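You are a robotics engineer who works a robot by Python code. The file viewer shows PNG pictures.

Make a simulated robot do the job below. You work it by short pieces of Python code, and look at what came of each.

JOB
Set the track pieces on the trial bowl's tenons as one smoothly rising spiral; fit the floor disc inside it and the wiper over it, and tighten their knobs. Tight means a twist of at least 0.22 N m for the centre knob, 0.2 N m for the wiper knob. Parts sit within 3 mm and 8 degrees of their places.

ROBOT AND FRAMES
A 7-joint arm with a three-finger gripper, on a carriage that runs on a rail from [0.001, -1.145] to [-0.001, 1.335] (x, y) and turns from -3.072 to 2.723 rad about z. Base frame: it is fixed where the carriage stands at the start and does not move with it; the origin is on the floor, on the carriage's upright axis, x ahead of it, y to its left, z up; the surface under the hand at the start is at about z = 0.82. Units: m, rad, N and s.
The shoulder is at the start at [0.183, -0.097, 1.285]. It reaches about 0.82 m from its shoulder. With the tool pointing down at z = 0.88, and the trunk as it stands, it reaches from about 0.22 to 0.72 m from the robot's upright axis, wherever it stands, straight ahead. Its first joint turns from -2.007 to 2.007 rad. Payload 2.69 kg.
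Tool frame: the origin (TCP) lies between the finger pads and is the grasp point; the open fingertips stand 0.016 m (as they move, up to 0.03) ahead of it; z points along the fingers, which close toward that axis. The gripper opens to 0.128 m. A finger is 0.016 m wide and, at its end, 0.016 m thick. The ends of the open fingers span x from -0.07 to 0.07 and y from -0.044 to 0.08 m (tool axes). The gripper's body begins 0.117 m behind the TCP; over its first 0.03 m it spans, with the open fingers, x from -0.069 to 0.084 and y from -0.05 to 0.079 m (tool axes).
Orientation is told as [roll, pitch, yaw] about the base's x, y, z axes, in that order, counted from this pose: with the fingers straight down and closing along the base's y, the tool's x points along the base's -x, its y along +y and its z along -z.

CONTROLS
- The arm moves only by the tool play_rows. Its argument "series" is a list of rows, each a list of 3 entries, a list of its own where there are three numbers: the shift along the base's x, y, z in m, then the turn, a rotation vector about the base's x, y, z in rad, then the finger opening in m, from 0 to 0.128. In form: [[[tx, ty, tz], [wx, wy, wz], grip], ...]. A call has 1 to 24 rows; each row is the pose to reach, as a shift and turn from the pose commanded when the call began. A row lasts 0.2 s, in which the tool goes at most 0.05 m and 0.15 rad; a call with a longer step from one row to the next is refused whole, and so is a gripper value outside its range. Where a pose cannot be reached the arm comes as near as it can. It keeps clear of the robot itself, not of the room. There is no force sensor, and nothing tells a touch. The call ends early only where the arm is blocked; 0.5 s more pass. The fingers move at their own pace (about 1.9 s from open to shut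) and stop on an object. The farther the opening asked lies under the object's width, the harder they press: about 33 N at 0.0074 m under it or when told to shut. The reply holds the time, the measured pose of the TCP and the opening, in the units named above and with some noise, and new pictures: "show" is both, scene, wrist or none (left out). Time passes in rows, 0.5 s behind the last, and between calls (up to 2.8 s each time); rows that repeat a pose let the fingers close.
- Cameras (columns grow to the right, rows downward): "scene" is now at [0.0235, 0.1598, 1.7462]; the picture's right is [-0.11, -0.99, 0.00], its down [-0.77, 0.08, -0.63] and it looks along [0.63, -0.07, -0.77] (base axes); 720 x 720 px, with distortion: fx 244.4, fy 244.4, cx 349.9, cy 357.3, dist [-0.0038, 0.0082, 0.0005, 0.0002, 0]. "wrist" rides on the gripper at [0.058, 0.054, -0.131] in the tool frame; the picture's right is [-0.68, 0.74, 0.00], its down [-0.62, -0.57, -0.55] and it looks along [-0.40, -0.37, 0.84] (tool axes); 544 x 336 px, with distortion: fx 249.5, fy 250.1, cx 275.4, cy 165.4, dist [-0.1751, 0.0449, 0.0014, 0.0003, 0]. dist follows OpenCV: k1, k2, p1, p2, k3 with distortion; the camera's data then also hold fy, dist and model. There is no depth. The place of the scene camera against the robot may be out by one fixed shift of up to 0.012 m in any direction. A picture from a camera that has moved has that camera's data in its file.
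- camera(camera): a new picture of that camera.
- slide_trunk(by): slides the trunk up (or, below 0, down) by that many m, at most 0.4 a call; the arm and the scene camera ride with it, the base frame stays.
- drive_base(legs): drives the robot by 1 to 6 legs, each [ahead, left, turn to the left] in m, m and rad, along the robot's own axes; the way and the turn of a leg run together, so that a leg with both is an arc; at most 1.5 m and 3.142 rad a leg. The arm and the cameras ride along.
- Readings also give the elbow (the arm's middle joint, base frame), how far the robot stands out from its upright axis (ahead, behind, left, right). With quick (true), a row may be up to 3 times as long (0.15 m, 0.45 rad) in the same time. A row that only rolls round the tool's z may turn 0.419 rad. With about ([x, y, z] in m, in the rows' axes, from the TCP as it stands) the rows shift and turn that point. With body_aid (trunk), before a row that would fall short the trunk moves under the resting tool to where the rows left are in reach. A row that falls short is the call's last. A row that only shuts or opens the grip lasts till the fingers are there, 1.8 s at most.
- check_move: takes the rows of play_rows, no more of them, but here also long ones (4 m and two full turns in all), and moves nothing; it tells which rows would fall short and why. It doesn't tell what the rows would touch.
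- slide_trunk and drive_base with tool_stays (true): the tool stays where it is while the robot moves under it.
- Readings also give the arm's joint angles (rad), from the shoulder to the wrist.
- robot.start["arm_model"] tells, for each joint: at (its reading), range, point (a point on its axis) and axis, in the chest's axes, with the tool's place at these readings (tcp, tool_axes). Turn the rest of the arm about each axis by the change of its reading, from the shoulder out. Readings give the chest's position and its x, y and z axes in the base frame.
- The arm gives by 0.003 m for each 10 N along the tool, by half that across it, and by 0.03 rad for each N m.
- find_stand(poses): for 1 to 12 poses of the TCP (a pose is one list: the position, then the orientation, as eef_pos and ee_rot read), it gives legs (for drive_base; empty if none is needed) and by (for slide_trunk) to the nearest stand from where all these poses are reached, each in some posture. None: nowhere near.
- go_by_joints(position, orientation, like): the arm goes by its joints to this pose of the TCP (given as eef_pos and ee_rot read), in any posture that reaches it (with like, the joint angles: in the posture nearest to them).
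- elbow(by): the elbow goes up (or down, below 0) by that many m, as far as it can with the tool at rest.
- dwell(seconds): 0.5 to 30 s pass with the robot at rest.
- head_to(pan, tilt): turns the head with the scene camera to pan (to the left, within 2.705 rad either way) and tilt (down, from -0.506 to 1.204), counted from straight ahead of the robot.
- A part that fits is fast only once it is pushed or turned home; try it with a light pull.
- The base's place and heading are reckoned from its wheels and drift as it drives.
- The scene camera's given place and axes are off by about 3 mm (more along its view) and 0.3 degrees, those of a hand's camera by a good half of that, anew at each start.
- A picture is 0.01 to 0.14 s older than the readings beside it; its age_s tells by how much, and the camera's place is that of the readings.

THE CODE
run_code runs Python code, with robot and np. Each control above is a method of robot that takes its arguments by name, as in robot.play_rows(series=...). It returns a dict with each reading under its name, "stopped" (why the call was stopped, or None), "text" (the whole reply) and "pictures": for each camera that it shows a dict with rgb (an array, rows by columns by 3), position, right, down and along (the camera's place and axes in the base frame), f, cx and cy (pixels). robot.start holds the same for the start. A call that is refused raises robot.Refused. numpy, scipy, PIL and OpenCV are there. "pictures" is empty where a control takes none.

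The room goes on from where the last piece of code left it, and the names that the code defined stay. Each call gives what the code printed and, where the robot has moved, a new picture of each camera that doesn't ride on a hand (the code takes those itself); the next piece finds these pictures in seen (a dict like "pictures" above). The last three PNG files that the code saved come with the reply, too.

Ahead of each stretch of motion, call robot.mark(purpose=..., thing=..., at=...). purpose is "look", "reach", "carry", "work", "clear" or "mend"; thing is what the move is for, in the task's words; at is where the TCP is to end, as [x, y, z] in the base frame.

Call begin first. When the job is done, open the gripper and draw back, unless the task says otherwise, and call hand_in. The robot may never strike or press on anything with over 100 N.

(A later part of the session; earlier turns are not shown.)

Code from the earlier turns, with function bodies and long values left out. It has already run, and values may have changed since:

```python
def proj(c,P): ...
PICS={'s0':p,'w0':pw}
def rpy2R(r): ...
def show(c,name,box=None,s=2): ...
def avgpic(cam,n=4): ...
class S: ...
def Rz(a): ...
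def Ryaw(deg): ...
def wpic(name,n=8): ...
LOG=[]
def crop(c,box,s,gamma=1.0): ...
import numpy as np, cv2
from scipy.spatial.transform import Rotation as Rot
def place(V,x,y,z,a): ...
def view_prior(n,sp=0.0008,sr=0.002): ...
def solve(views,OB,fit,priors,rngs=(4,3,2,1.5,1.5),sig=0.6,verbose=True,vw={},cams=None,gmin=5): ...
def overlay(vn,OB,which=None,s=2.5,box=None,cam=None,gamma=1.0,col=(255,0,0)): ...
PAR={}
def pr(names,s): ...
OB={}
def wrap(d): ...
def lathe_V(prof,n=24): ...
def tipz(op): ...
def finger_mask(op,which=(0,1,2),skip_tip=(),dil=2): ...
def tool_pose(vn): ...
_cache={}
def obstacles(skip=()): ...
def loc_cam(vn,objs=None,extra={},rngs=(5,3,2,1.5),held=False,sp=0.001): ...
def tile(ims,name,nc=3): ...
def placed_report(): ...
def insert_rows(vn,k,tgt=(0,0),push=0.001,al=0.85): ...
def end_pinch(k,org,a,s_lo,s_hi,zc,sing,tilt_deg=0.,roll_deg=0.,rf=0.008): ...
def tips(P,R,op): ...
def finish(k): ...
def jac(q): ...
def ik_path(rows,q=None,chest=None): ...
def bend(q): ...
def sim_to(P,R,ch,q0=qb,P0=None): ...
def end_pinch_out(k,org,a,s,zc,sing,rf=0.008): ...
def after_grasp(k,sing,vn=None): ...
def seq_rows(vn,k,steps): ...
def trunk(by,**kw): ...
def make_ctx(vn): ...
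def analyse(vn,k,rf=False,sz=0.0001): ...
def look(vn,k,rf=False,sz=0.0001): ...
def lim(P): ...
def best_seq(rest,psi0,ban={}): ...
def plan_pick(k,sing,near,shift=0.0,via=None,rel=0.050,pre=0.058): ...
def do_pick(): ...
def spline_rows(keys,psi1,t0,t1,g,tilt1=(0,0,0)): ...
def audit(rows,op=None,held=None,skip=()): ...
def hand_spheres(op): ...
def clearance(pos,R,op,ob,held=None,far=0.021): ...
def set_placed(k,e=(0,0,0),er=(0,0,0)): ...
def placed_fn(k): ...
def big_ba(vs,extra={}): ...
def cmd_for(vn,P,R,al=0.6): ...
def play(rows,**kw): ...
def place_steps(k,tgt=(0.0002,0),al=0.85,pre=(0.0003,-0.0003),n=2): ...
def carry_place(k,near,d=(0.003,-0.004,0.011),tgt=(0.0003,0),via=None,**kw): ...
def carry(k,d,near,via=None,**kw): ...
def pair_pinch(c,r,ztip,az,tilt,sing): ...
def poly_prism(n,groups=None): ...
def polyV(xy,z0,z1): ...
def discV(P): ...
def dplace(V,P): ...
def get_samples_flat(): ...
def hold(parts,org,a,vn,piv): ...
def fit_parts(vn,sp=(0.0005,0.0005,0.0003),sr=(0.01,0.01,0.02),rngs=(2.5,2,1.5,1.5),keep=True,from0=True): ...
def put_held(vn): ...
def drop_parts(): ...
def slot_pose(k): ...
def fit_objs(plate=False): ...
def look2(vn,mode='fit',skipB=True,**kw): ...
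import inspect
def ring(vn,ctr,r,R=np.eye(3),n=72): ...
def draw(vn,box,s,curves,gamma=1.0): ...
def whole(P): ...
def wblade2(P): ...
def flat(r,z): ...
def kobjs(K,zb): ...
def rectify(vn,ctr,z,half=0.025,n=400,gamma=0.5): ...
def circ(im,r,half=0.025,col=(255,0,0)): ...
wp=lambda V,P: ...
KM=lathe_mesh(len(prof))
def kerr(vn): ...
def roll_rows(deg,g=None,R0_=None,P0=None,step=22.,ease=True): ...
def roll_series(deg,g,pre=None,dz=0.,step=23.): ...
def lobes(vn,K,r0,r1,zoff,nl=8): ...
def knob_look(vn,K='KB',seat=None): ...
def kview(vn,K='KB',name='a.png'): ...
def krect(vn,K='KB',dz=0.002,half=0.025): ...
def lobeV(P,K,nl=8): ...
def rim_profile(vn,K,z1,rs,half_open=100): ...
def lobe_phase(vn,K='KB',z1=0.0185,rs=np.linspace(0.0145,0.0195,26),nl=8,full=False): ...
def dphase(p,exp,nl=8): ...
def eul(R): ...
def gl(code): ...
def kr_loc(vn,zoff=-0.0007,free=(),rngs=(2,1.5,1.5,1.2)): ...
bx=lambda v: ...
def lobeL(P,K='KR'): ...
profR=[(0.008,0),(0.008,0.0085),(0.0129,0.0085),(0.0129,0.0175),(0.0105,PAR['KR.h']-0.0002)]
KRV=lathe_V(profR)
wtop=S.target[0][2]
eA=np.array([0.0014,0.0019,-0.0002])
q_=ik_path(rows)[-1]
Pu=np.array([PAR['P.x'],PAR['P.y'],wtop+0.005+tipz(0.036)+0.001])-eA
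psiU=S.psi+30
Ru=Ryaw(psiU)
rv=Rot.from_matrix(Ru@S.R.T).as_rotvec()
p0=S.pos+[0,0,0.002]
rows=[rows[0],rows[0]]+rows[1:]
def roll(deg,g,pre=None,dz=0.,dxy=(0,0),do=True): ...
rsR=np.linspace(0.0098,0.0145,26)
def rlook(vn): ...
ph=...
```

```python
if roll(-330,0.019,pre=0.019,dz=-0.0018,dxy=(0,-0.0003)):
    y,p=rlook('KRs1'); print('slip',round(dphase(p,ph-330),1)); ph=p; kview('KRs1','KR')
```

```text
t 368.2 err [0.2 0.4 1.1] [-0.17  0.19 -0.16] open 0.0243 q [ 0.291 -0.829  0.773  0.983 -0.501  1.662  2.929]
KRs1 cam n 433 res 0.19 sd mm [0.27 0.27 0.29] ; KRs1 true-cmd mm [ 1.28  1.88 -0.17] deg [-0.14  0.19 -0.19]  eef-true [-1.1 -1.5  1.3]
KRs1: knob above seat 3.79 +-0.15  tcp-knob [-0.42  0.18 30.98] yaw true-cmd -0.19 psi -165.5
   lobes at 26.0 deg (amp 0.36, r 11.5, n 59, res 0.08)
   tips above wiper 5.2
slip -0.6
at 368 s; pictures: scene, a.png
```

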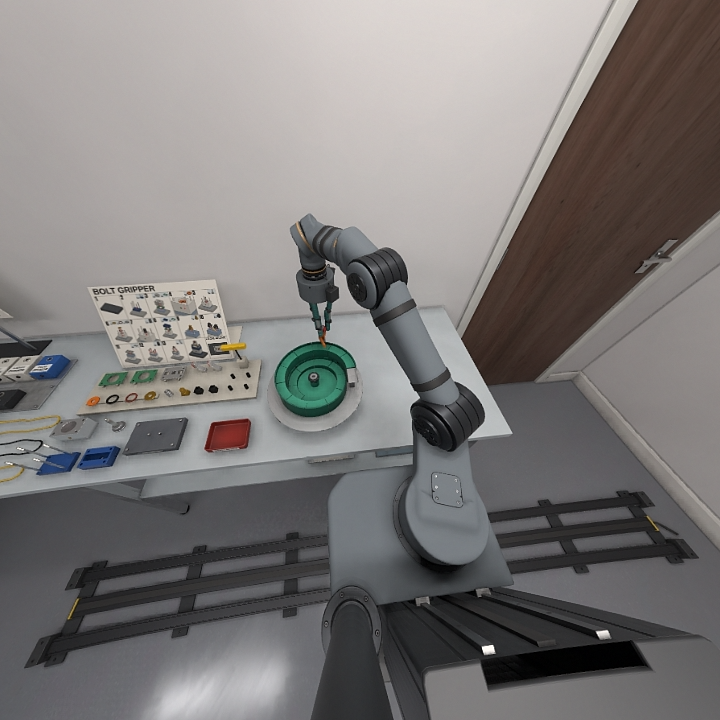

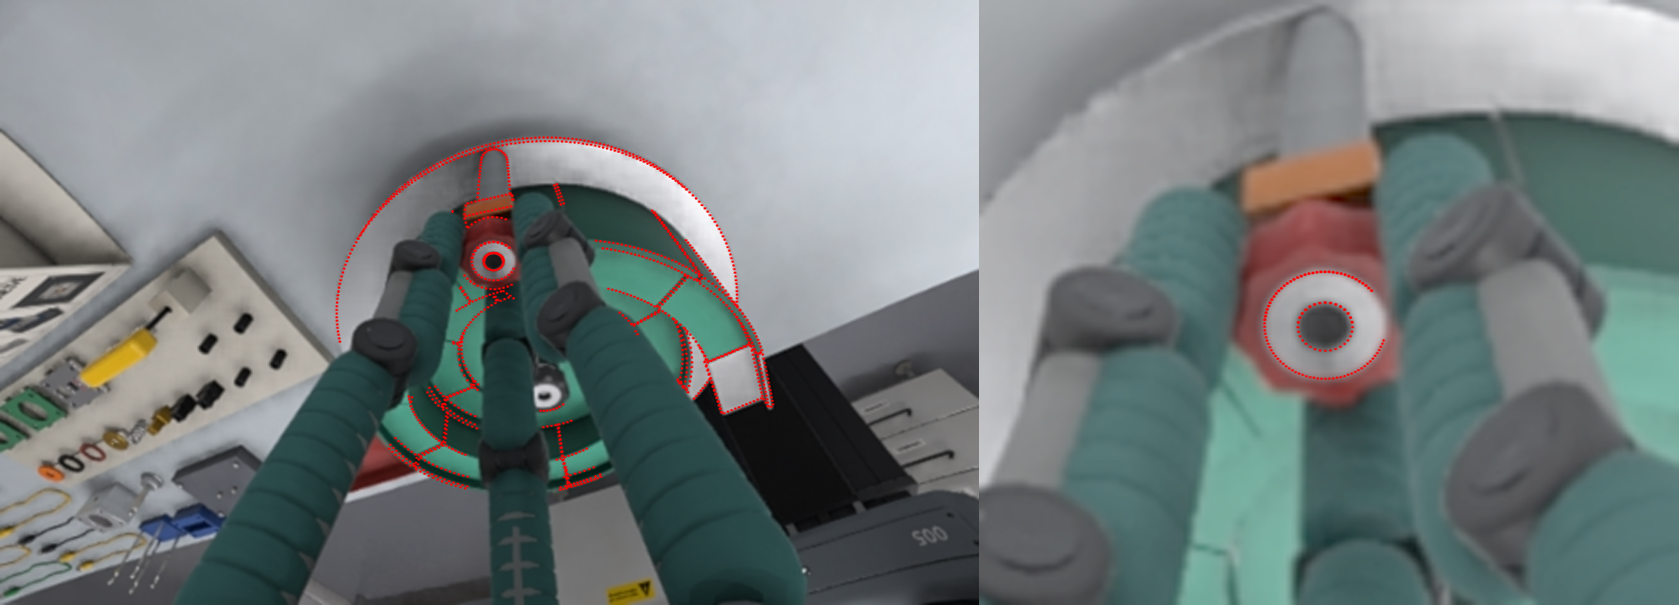

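```python
for j in (2,3):
    roll(330,0.034,pre=0.034)
    y,ph=rlook(f'KRr{j}')
    roll(-330,0.019,pre=0.019)
    y,p=rlook(f'KRs{j}'); slip=dphase(p,ph-330); print('   slip',round(slip,1)); ph=p
    if abs(slip)>4 or y>0.45: break
kview(f'KRs{j}','KR')
```

```text
t 372.4 err [0.1 0.6 1. ] [ 0.01 -0.18  0.04] open 0.0337 q [ 0.232 -0.756  0.733  1.065 -0.476  1.602 -2.826]
KRr2 cam n 671 res 0.19 sd mm [0.2  0.23 0.23] ; KRr2 true-cmd mm [ 1.46  1.73 -1.41] deg [ 0.03 -0.11  0.06]  eef-true [-1.4 -1.2  2.4]
KRr2: knob above seat 3.84 +-0.16  tcp-knob [-0.24  0.03 29.68] yaw true-cmd 0.06 psi 164.5
   lobes at 27.7 deg (amp 0.59, r 12.0, n 107, res 0.24)
   tips above wiper 3.1
t 377.2 err [ 0.9 -1.1 -1.2] [-0.22 -0.29  0.24] open 0.0246 q [ 0.326 -0.874  0.784  0.969 -0.506  1.66   2.936]
KRs2 cam n 427 res 0.17 sd mm [0.28 0.3  0.29] ; KRs2 true-cmd mm [ 1.86  1.44 -2.45] deg [-0.23 -0.22  0.16]  eef-true [-1.  -2.6  1.3]
KRs2: knob above seat 3.00 +-0.16  tcp-knob [ 0.16 -0.26 29.48] yaw true-cmd 0.16 psi -165.5
   lobes at 10.8 deg (amp 0.45, r 12.2, n 66, res 0.08)
   tips above wiper 2.9
   slip -1.9
t 382.0 err [1.1 0.6 0.5] [ 0.24 -0.01  0.04] open 0.0342 q [ 0.209 -0.726  0.721  1.079 -0.473  1.6   -2.831]
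KRr3 cam n 667 res 0.18 sd mm [0.2  0.22 0.23] ; KRr3 true-cmd mm [ 1.62  2.24 -0.65] deg [0.09 0.07 0.06]  eef-true [-0.6 -1.7  1.2]
KRr3: knob above seat 2.90 +-0.15  tcp-knob [-0.08  0.54 31.38] yaw true-cmd 0.06 psi 164.5
   lobes at 11.5 deg (amp 0.52, r 12.2, n 114, res 0.09)
   tips above wiper 3.8
t 386.8 err [ 0.5  1.  -0.5] [0.22 0.06 0.07] open 0.025 q [ 0.286 -0.822  0.764  0.998 -0.492  1.648  2.929]
KRs3 cam n 449 res 0.21 sd mm [0.26 0.29 0.29] ; KRs3 true-cmd mm [ 1.86  2.37 -1.59] deg [0.11 0.04 0.1 ]  eef-true [-1.4 -1.4  1.1]
KRs3: knob above seat 2.10 +-0.16  tcp-knob [ 0.16  0.67 31.24] yaw true-cmd 0.10 psi -165.5
   lobes at 42.5 deg (amp 0.49, r 12.4, n 68, res 0.07)
   tips above wiper 3.7
   slip 1.0
at 387 s; pictures: scene, a.png
```

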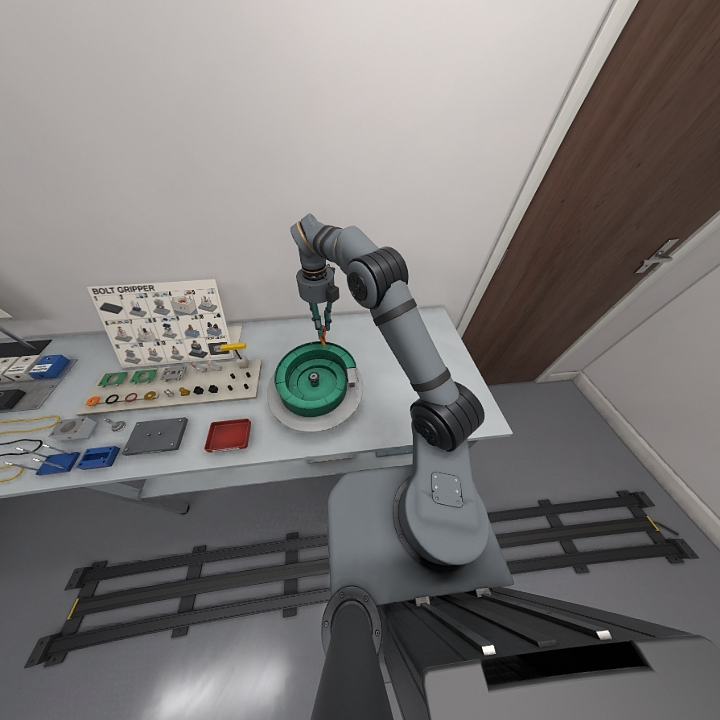

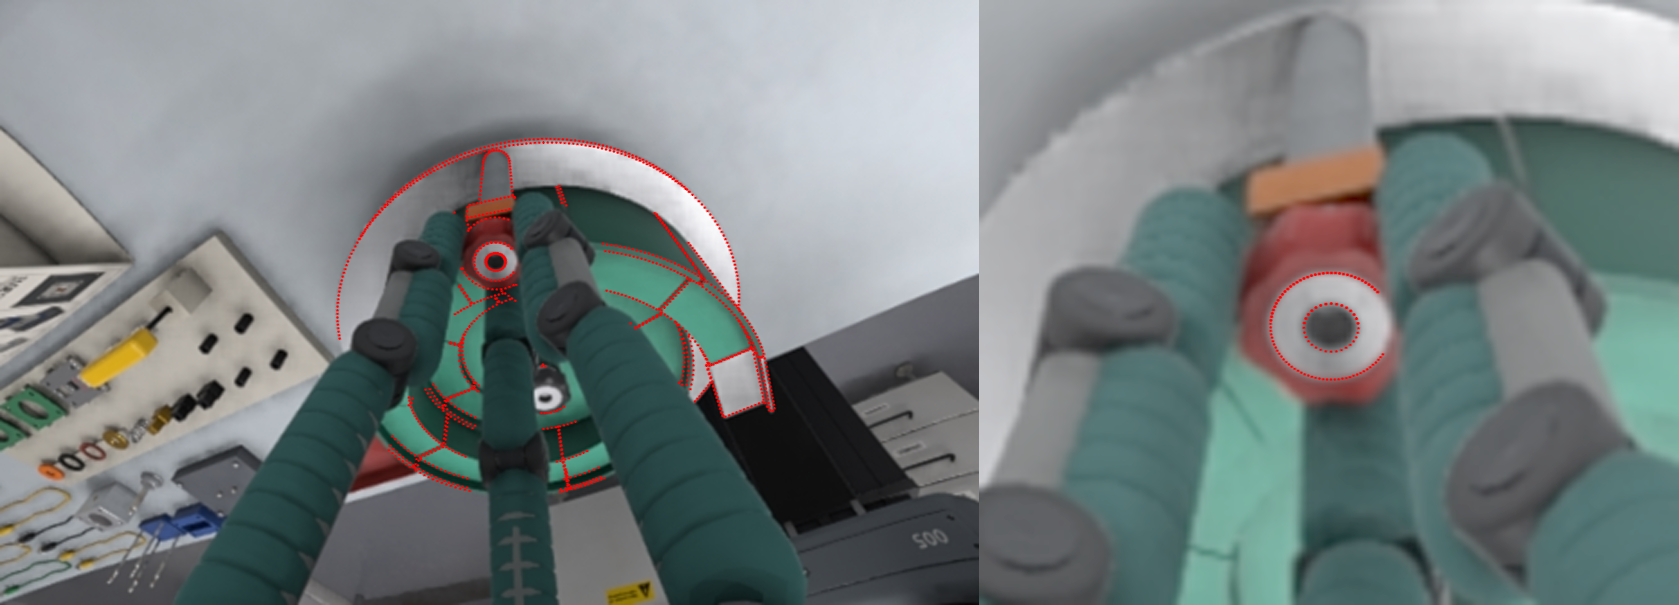

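```python
roll(330,0.034,pre=0.034)
y,ph=rlook('KRr4')
for i in range(2):
    roll(-165,0.019,pre=0.019 if i==0 else None)
    vn=f'KRs4_{i}'; y,p=rlook(vn); slip=dphase(p,ph-165); print('   slip',round(slip,1)); ph=p
    if abs(slip)>4 or y>0.45: break
kview(vn,'KR')
```

```text
t 391.7 err [ 0.7 -0.1  0. ] [ 0.06 -0.02  0.15] open 0.0337 q [ 0.209 -0.728  0.723  1.072 -0.478  1.609 -2.834]
KRr4 cam n 683 res 0.16 sd mm [0.19 0.21 0.23] ; KRr4 true-cmd mm [ 1.58  2.03 -1.08] deg [0.04 0.12 0.1 ]  eef-true [-0.9 -2.2  1.1]
KRr4: knob above seat 1.77 +-0.15  tcp-knob [-0.12  0.33 32.08] yaw true-cmd 0.10 psi 164.5
   lobes at 38.0 deg (amp 0.41, r 12.2, n 110, res 0.27)
   tips above wiper 3.4
t 394.5 err [ 0.4  1.2 -0.3] [-0.17 -0.11  0.09] open 0.0244 q [ 0.237 -0.763  0.74   1.049 -0.485  1.614  0.054]
KRs4_0 cam n 889 res 0.13 sd mm [0.27 0.22 0.2 ] ; KRs4_0 true-cmd mm [ 2.31  1.49 -1.68] deg [-0.09 -0.04  0.08]  eef-true [-1.9 -0.3  1.4]
KRs4_0: knob above seat 1.66 +-0.14  tcp-knob [ 0.61 -0.21 31.59] yaw true-cmd 0.08 psi -0.5
   lobes at 9.3 deg (amp 0.46, r 12.5, n 56, res 0.08)
   tips above wiper 3.7
   slip 1.3
t 396.6 err [-1.3 -0.4 -0.9] [ 0.07  0.19 -0.21] open 0.0244 q [ 0.304 -0.843  0.782  0.974 -0.499  1.665  2.93 ]
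KRs4_1 cam n 450 res 0.17 sd mm [0.21 0.27 0.28] ; KRs4_1 true-cmd mm [ 1.06  1.56 -1.89] deg [ 0.07  0.15 -0.29]  eef-true [-2.4 -2.   1. ]
KRs4_1: knob above seat 1.56 +-0.16  tcp-knob [-0.64 -0.14 31.47] yaw true-cmd -0.29 psi -165.5
   lobes at 22.0 deg (amp 0.52, r 11.7, n 64, res 0.09)
   tips above wiper 3.5
   slip -2.3
at 397 s; pictures: scene, a.png
```

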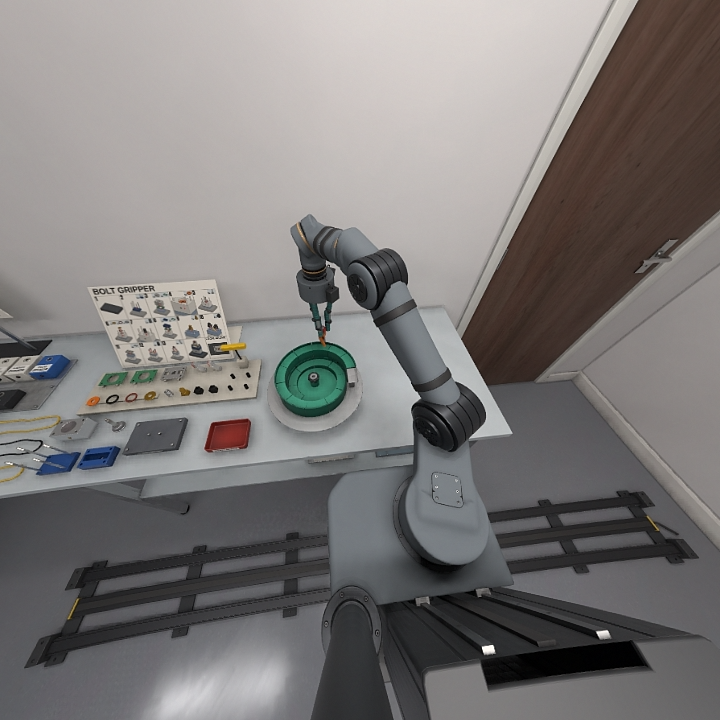

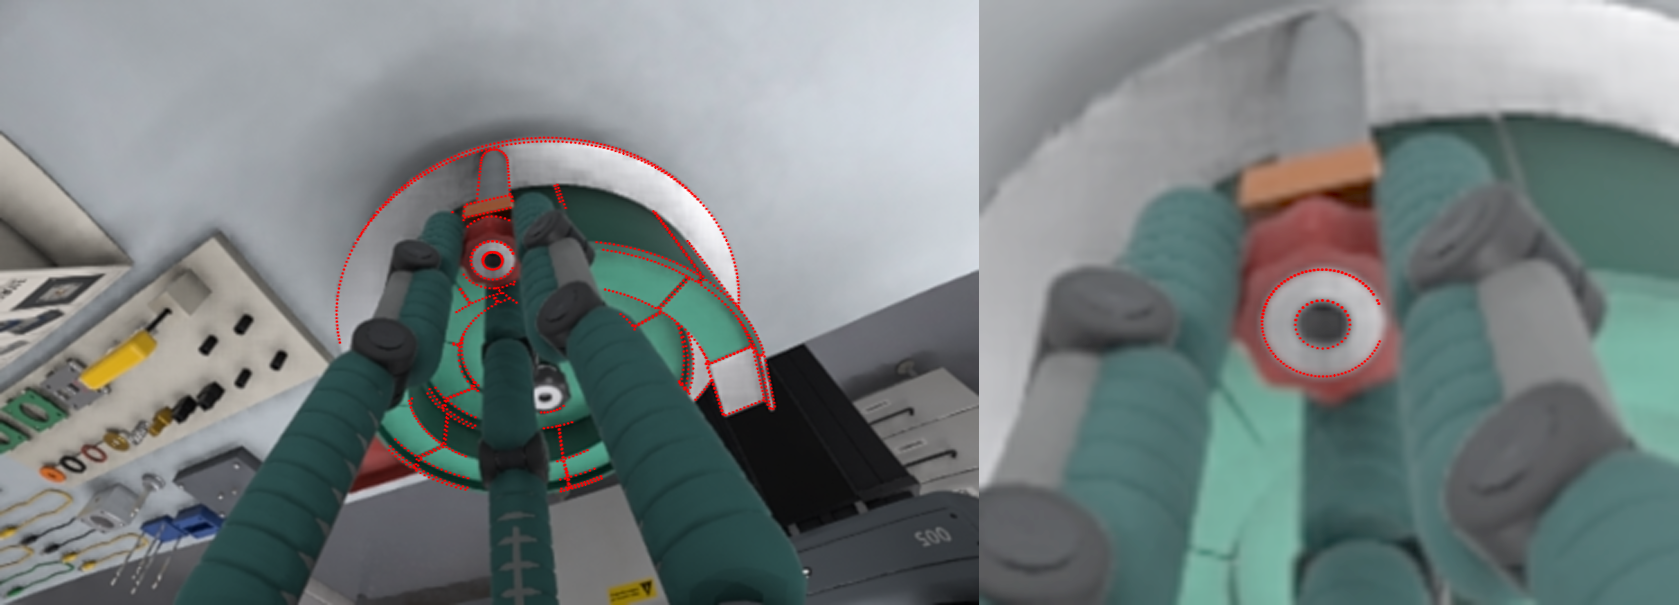

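```python
roll(330,0.034,pre=0.034)
y,ph=rlook('KRr5')
for i in range(4):
    roll(-82.5,0.019,pre=0.019 if i==0 else None)
    vn=f'KRs5_{i}'; y,p=rlook(vn); slip=dphase(p,ph-82.5); print('   slip',round(slip,1)); ph=p
    if abs(slip)>4 or y>0.45: break
kview(vn,'KR')
```

```text
t 400.6 err [-0.4  0.6  0.6] [0.2  0.06 0.15] open 0.0336 q [ 0.209 -0.726  0.721  1.082 -0.469  1.595 -2.831]
KRr5 cam n 672 res 0.17 sd mm [0.19 0.2  0.23] ; KRr5 true-cmd mm [ 1.2   1.99 -1.46] deg [0.16 0.1  0.1 ]  eef-true [-1.6 -1.4  2.1]
KRr5: knob above seat 0.85 +-0.16  tcp-knob [-0.5   0.29 32.62] yaw true-cmd 0.10 psi 164.5
   lobes at 23.9 deg (amp 0.62, r 12.0, n 104, res 0.15)
   tips above wiper 3.0
t 402.6 err [-0.9 -0.8 -0.7] [-0.09 -0.22  0.15] open 0.0242 q [ 0.251 -0.782  0.742  1.047 -0.483  1.613 -1.384]
KRs5_0 cam n 1049 res 0.13 sd mm [0.26 0.2  0.22] ; KRs5_0 true-cmd mm [ 1.46  1.13 -1.41] deg [-0.01 -0.18  0.21]  eef-true [-2.4 -2.   0.7]
KRs5_0: knob above seat 0.67 +-0.14  tcp-knob [-0.24 -0.57 32.85] yaw true-cmd 0.21 psi 82.0
   lobes at 28.0 deg (amp 0.48, r 12.3, n 50, res 0.04)
   tips above wiper 4.0
   slip -3.4
t 404.0 err [-0.   1.3 -1. ] [-0.17  0.29  0.6 ] open 0.0242 q [ 0.264 -0.794  0.761  1.018 -0.49   1.637  0.042]
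KRs5_1 cam n 884 res 0.17 sd mm [0.28 0.23 0.2 ] ; KRs5_1 true-cmd mm [ 1.18  0.95 -1.42] deg [-0.16  0.25  0.29]  eef-true [-1.2  0.3  0.4]
KRs5_1: knob above seat 1.30 +-0.19  tcp-knob [-0.52 -0.75 32.21] yaw true-cmd 0.29 psi -0.5
   lobes at 34.7 deg (amp 0.63, r 12.0, n 43, res 0.02)
   tips above wiper 4.0
   slip -0.8
t 405.7 err [ 0.6 -0.2 -1.6] [ 0.04 -0.34  0.42] open 0.0242 q [ 0.281 -0.819  0.759  1.014 -0.49   1.63   1.491]
KRs5_2 cam n 945 res 0.13 sd mm [0.15 0.23 0.18] ; KRs5_2 true-cmd mm [ 2.18  1.18 -1.21] deg [ 0.05 -0.28  0.26]  eef-true [-1.6 -1.4 -0.4]
KRs5_2: knob above seat 1.59 +-0.14  tcp-knob [ 0.48 -0.52 32.13] yaw true-cmd 0.26 psi -83.0
   lobes at 12.9 deg (amp 0.58, r 12.3, n 41, res 0.09)
   tips above wiper 4.2
   slip 15.7
at 406 s; pictures: scene, a.png
```

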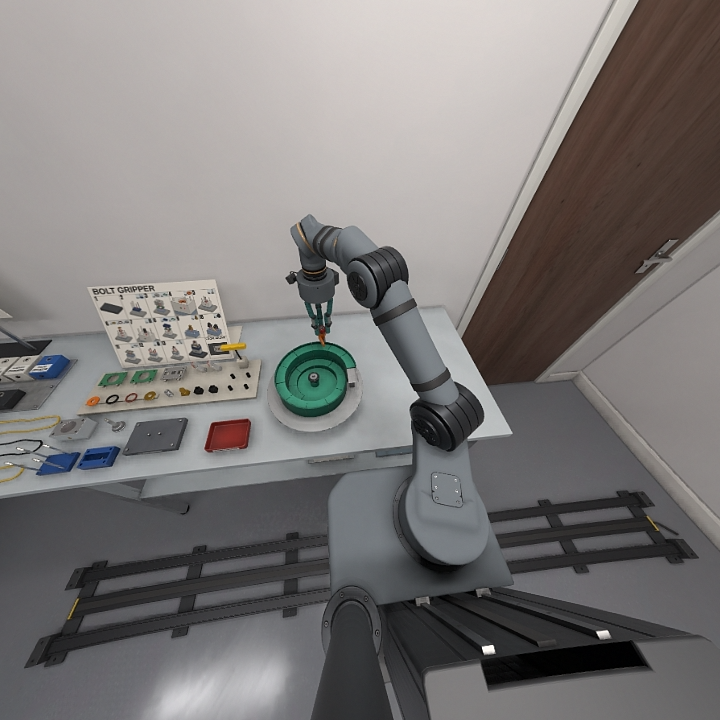

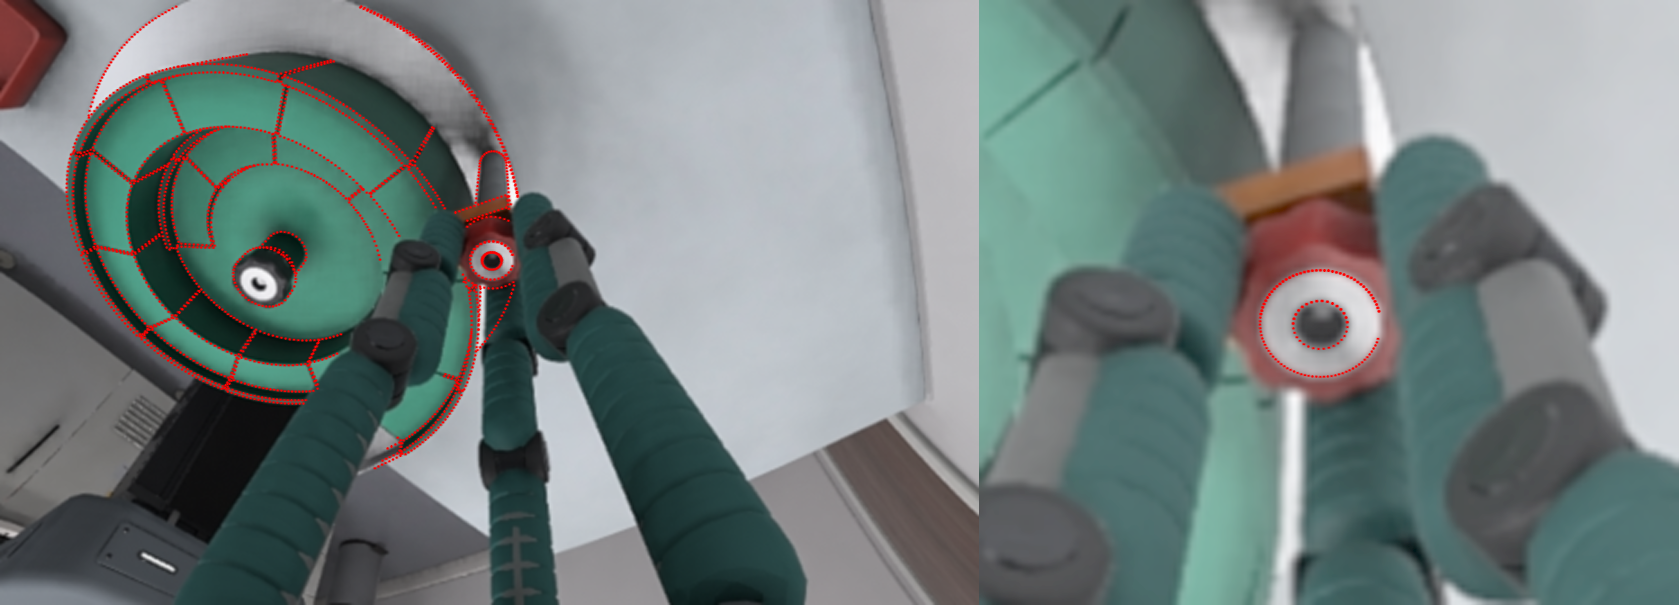

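```python
roll(-15,0.014,pre=0.014)
vn='KRt1'; y,p=rlook(vn); print('knob turned',round(dphase(p,ph-8)-8,1)); ph=p
b2=(245,118,301,174)
tile([crop(PICS[v],b2,8,0.7) for v in('KRs5_0','KRs5_1','KRs5_2','KRt1')]+[rectify(v,[PAR['KR.x'],PAR['KR.y']],S.target[0][2]+0.001+0.0175,half=0.02,n=448,gamma=0.7) for v in('KRs5_0','KRs5_1','KRs5_2','KRt1')],'a.png',4)
```

```text
t 406.8 err [ 0.2 -0.5 -1.6] [-0.08 -0.16  1.04] open 0.0242 q [ 0.281 -0.817  0.756  1.019 -0.49   1.63   1.74 ]
KRt1 cam n 780 res 0.14 sd mm [0.15 0.26 0.23] ; KRt1 true-cmd mm [ 1.86  0.93 -1.17] deg [ 0.03 -0.23  1.1 ]  eef-true [-1.7 -1.5 -0.4]
KRt1: knob above seat 1.70 +-0.15  tcp-knob [ 0.16 -0.77 32.06] yaw true-cmd 1.10 psi -98.0
   lobes at 2.4 deg (amp 0.38, r 10.4, n 42, res 0.06)
   tips above wiper 4.2
knob turned -10.5
at 407 s; pictures: scene, a.png
```

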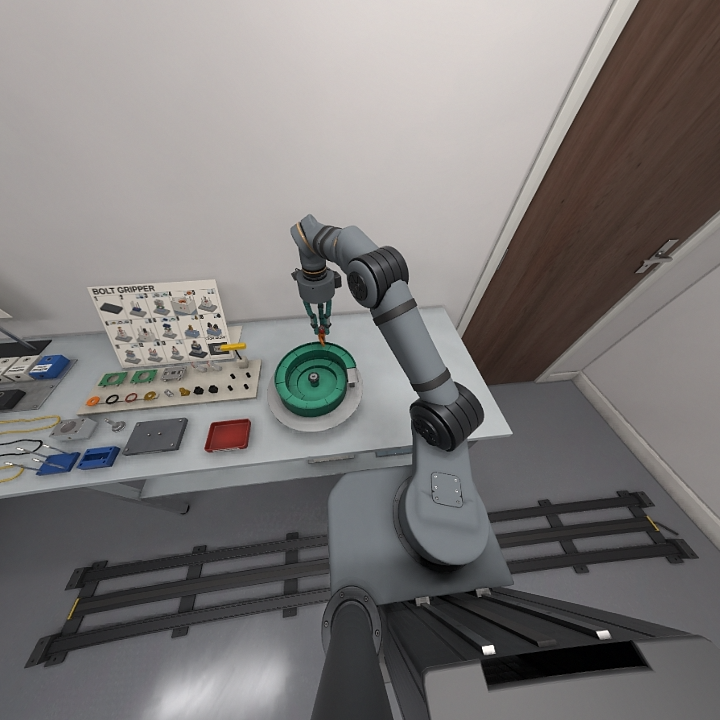

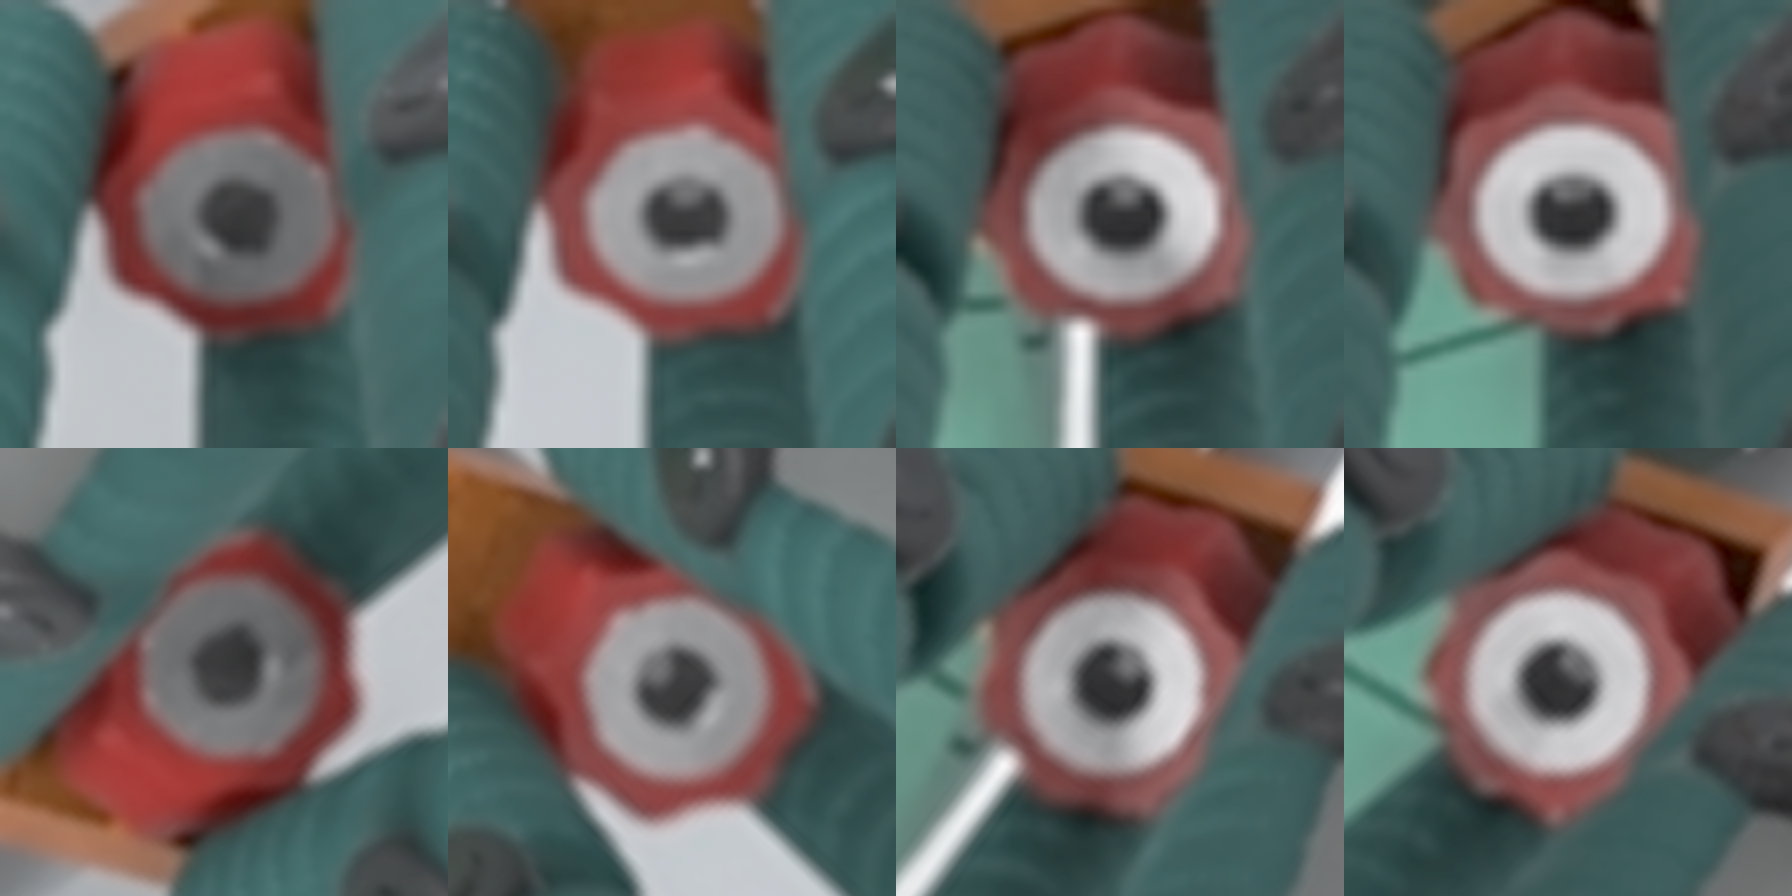

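```python
robot.mark(purpose='clear',thing='wiper knob',at=[0.607,0.28,1.16])
play([(S.pos.copy(),S.R.copy(),0.040)])
y2,p=rlook('KRend'); print('spring-back',round(y-y2,2),'knob moved',round(dphase(p,ph),1))
kview('KRend','KR')
up=[(S.pos+d,S.R,g) for d,g in [((0,0,0.015),0.044),((0,0,0.045),0.052),((0,-0.004,0.08),0.06),((0,-0.012,0.11),0.07),((0,-0.016,0.125),0.07)]]
audit(up)
```

```text
t 408.0 pos [0.6044, 0.2929, 1.0354] err [-1.1  0.2  0.1] [-0.  -0.1 -0.1] open 0.0404 q [ 0.28 -0.81  0.76  1.01 -0.49  1.64  1.76] chest 1.1419
KRend cam n 819 res 0.16 sd mm [0.14 0.22 0.21] ; KRend true-cmd mm [ 1.65  0.88 -0.07] deg [ 0.06 -0.24 -0.14]  eef-true [-2.8 -0.7  0.2]
KRend: knob above seat 1.75 +-0.16  tcp-knob [-0.05 -0.82 33.11] yaw true-cmd -0.14 psi -98.0
   lobes at 2.4 deg (amp 0.46, r 12.0, n 114, res 0.14)
   tips above wiper 4.0
spring-back 1.24 knob moved -0.0
9-KR 19-KR 21 21 21 | step 0.035 0 | 5 every row is in reach
at 408 s; pictures: scene, a.png
```

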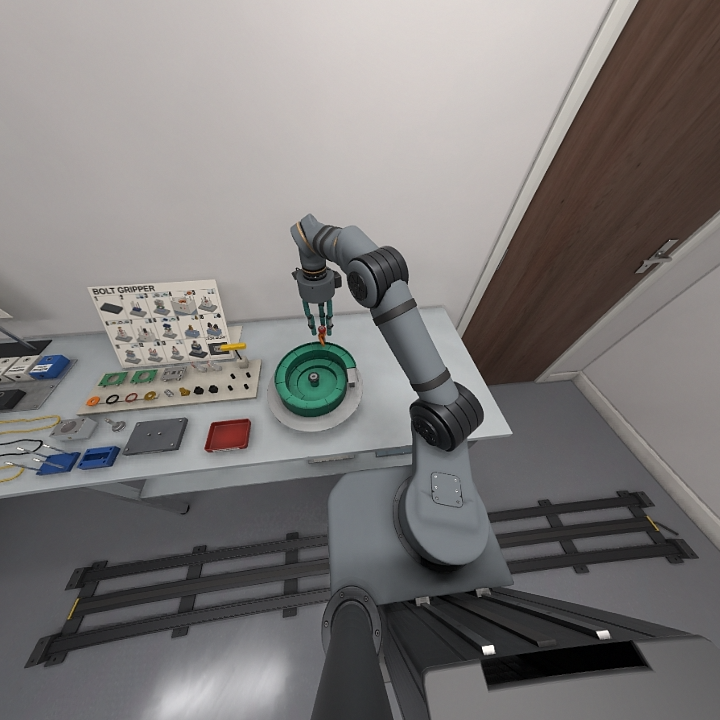

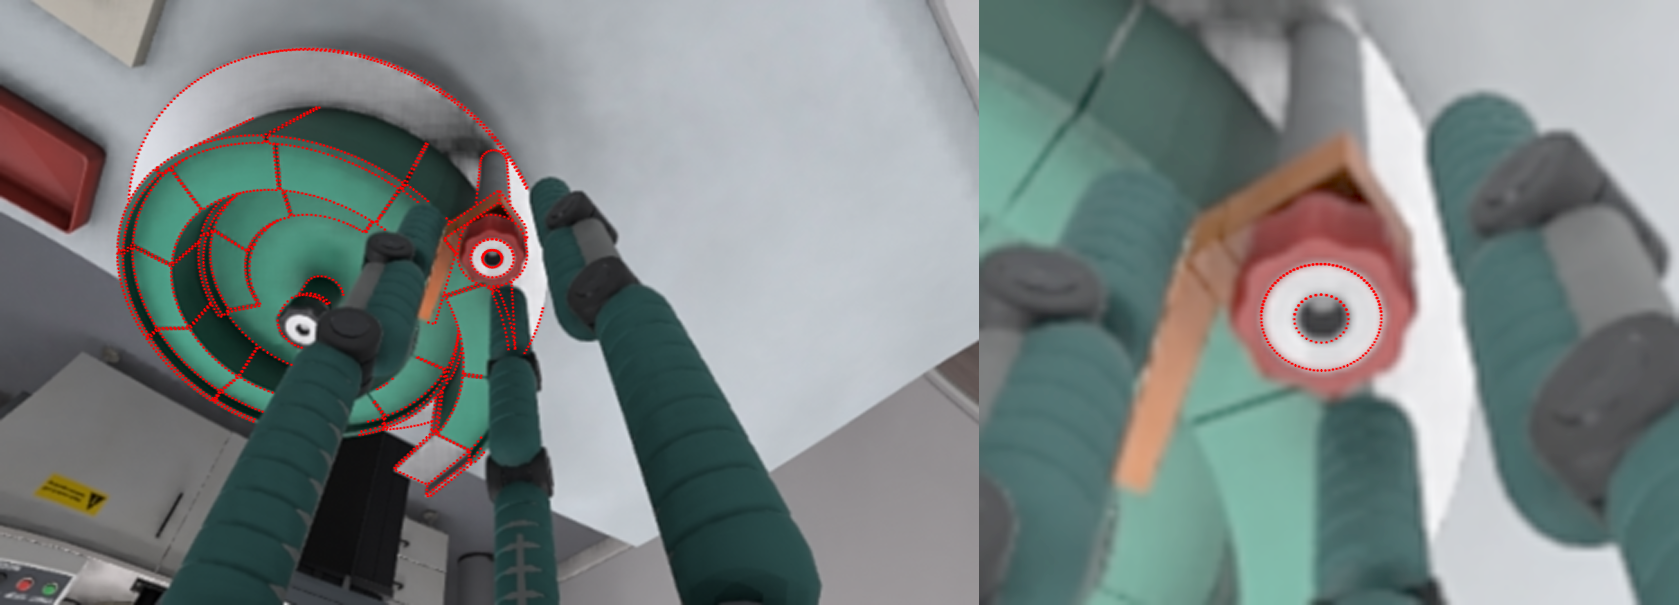

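```python
up=[(S.pos+d,S.R,g) for d,g in [((0,0,0.015),0.046),((0,0,0.045),0.058),((0,-0.002,0.08),0.07),((0,-0.006,0.11),0.08),((0,-0.008,0.122),0.08)]]
if audit(up): play(up)
vn='FINAL'; c=wpic(vn,16); c['mask']=finger_mask(c['open'],dil=1)
solve([vn],OB,fit_objs(True),view_prior(vn,0.001),rngs=(5,3),verbose=False); make_ctx(vn); loc_cam(vn,objs=fit_objs(True),rngs=(2,1.5,1.5))
bb=(60,0,360,240)
tile([crop(c,bb,3),overlay(vn,OB,s=3,box=bb)],'a.png',2)
sc_=avgpic('scene',10); show(sc_,'b.png',box=(60,260,520,480),s=4)
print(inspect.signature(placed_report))
```

```text
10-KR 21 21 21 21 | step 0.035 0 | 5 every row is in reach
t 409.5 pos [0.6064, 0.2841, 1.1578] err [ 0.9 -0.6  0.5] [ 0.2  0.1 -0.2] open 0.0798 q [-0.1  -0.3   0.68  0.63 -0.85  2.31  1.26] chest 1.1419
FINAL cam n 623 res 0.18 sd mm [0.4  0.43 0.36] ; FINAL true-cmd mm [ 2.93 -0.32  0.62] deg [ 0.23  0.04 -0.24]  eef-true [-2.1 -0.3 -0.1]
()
at 409 s; pictures: scene, a.png, b.png
```

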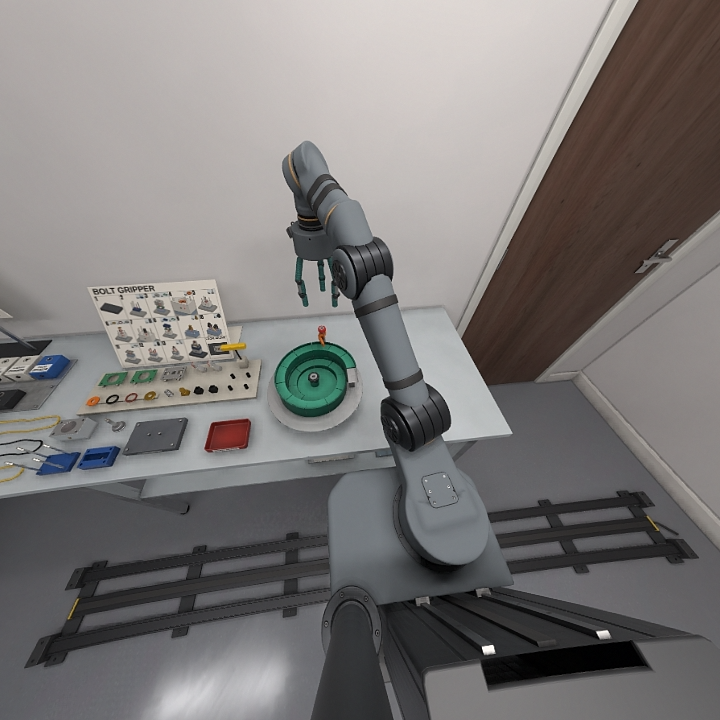

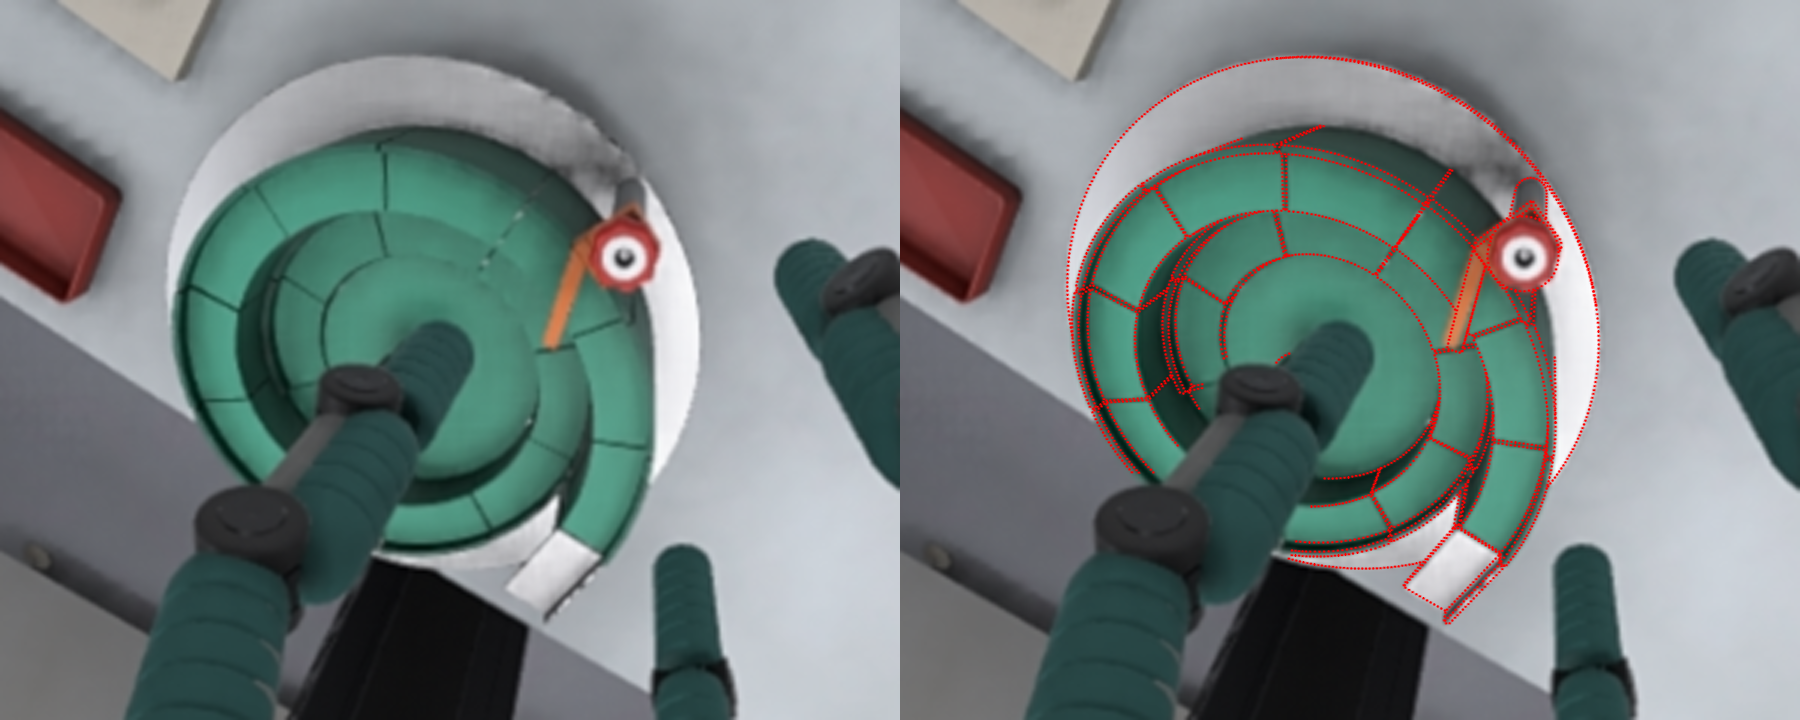

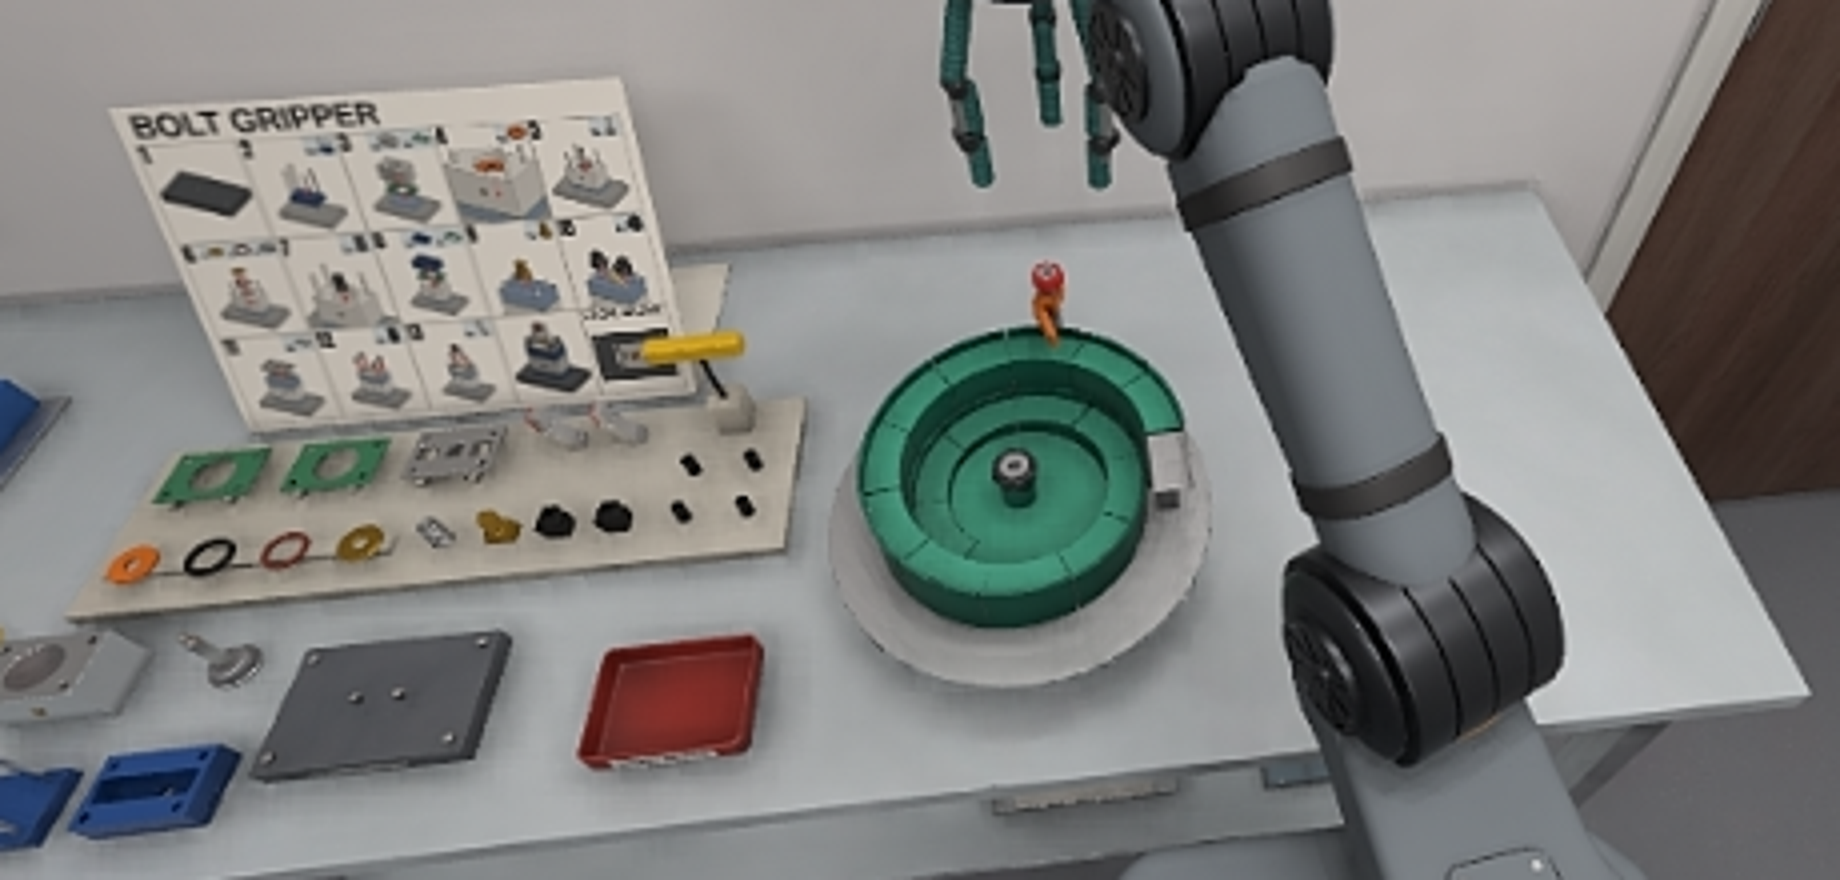

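```python
try: placed_report()
except Exception as e_: print('report',e_)
vs=['KRend','FINAL','KRu','KRt1']
sd,st_=solve(vs,OB,['wblock','wblade'],pr(['W.x','W.y','W.z'],0.002)|pr(['W.a'],0.08),rngs=(3,2,1.5),verbose=False,gmin=3)
print('wiper vs post mm',np.round([(PAR['W.x']-PAR['P.x'])*1e3,(PAR['W.y']-PAR['P.y'])*1e3,(PAR['W.z']-PAR['B.z']-PAR['P.h1'])*1e3],2),'deg',round(wrap(np.degrees(PAR['W.a']-PAR['P.a'])-180),2))
sd,st_=solve(['KBend','KRend','KRt1','KRf'],OB,['disc','hub'],pr(['D.x','D.y'],0.002)|pr(['D.a'],0.05),rngs=(2,1.5,1.5),verbose=False,gmin=2)
print('disc vs stud mm',np.round([(PAR['D.x']-PAR['U.x'])*1e3,(PAR['D.y']-PAR['U.y'])*1e3],2),'deg',round(np.degrees(PAR['D.a']-PAR['S.a0']),2))
s0=robot.start['pictures']['scene']
def topdown(c,z=0.83):
    ys=np.linspace(1.35,-0.45,1500); xs=np.linspace(0.92,0.25,560); Y,X=np.meshgrid(ys,xs)
    u=proj(c,np.c_[X.ravel(),Y.ravel(),np.full(X.size,z)]).astype(np.float32)
    return cv2.remap(c['rgb'],u[:,0].reshape(X.shape),u[:,1].reshape(X.shape),cv2.INTER_CUBIC)
s0={k:(np.array(v) if k in('position','right','down','along') else v) for k,v in s0.items()}
tile([topdown(s0),topdown(sc_)],'a.png',1)
```

```text
placed: 0:(0.4,-0.2,-0.0) 1:(0.3,0.5,-0.3) 5:(-0.5,-0.0,0.0) 2:(0.1,0.4,-0.2) 3:(-0.5,0.4,0.1) 4:(-0.1,-0.2,0.4) 6:(0.4,-0.2,0.1) 7:(0.1,-0.3,0.0) 8:(0.5,0.3,-0.5) 9:(0.3,0.5,0.4) 10:(0.4,-0.2,-0.1) 11:(-0.0,0.3,0.1) 12:(0.0,-0.1,0.1) 13:(0.1,0.5,-0.4) 14:(0.3,0.3,-0.1) 15:(0.1,-0.1,-0.0)
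wiper vs post mm [0.7  0.06 1.62] deg -2.32
disc vs stud mm [-0.39  0.65] deg -2.36
at 409 s; pictures: a.png
```

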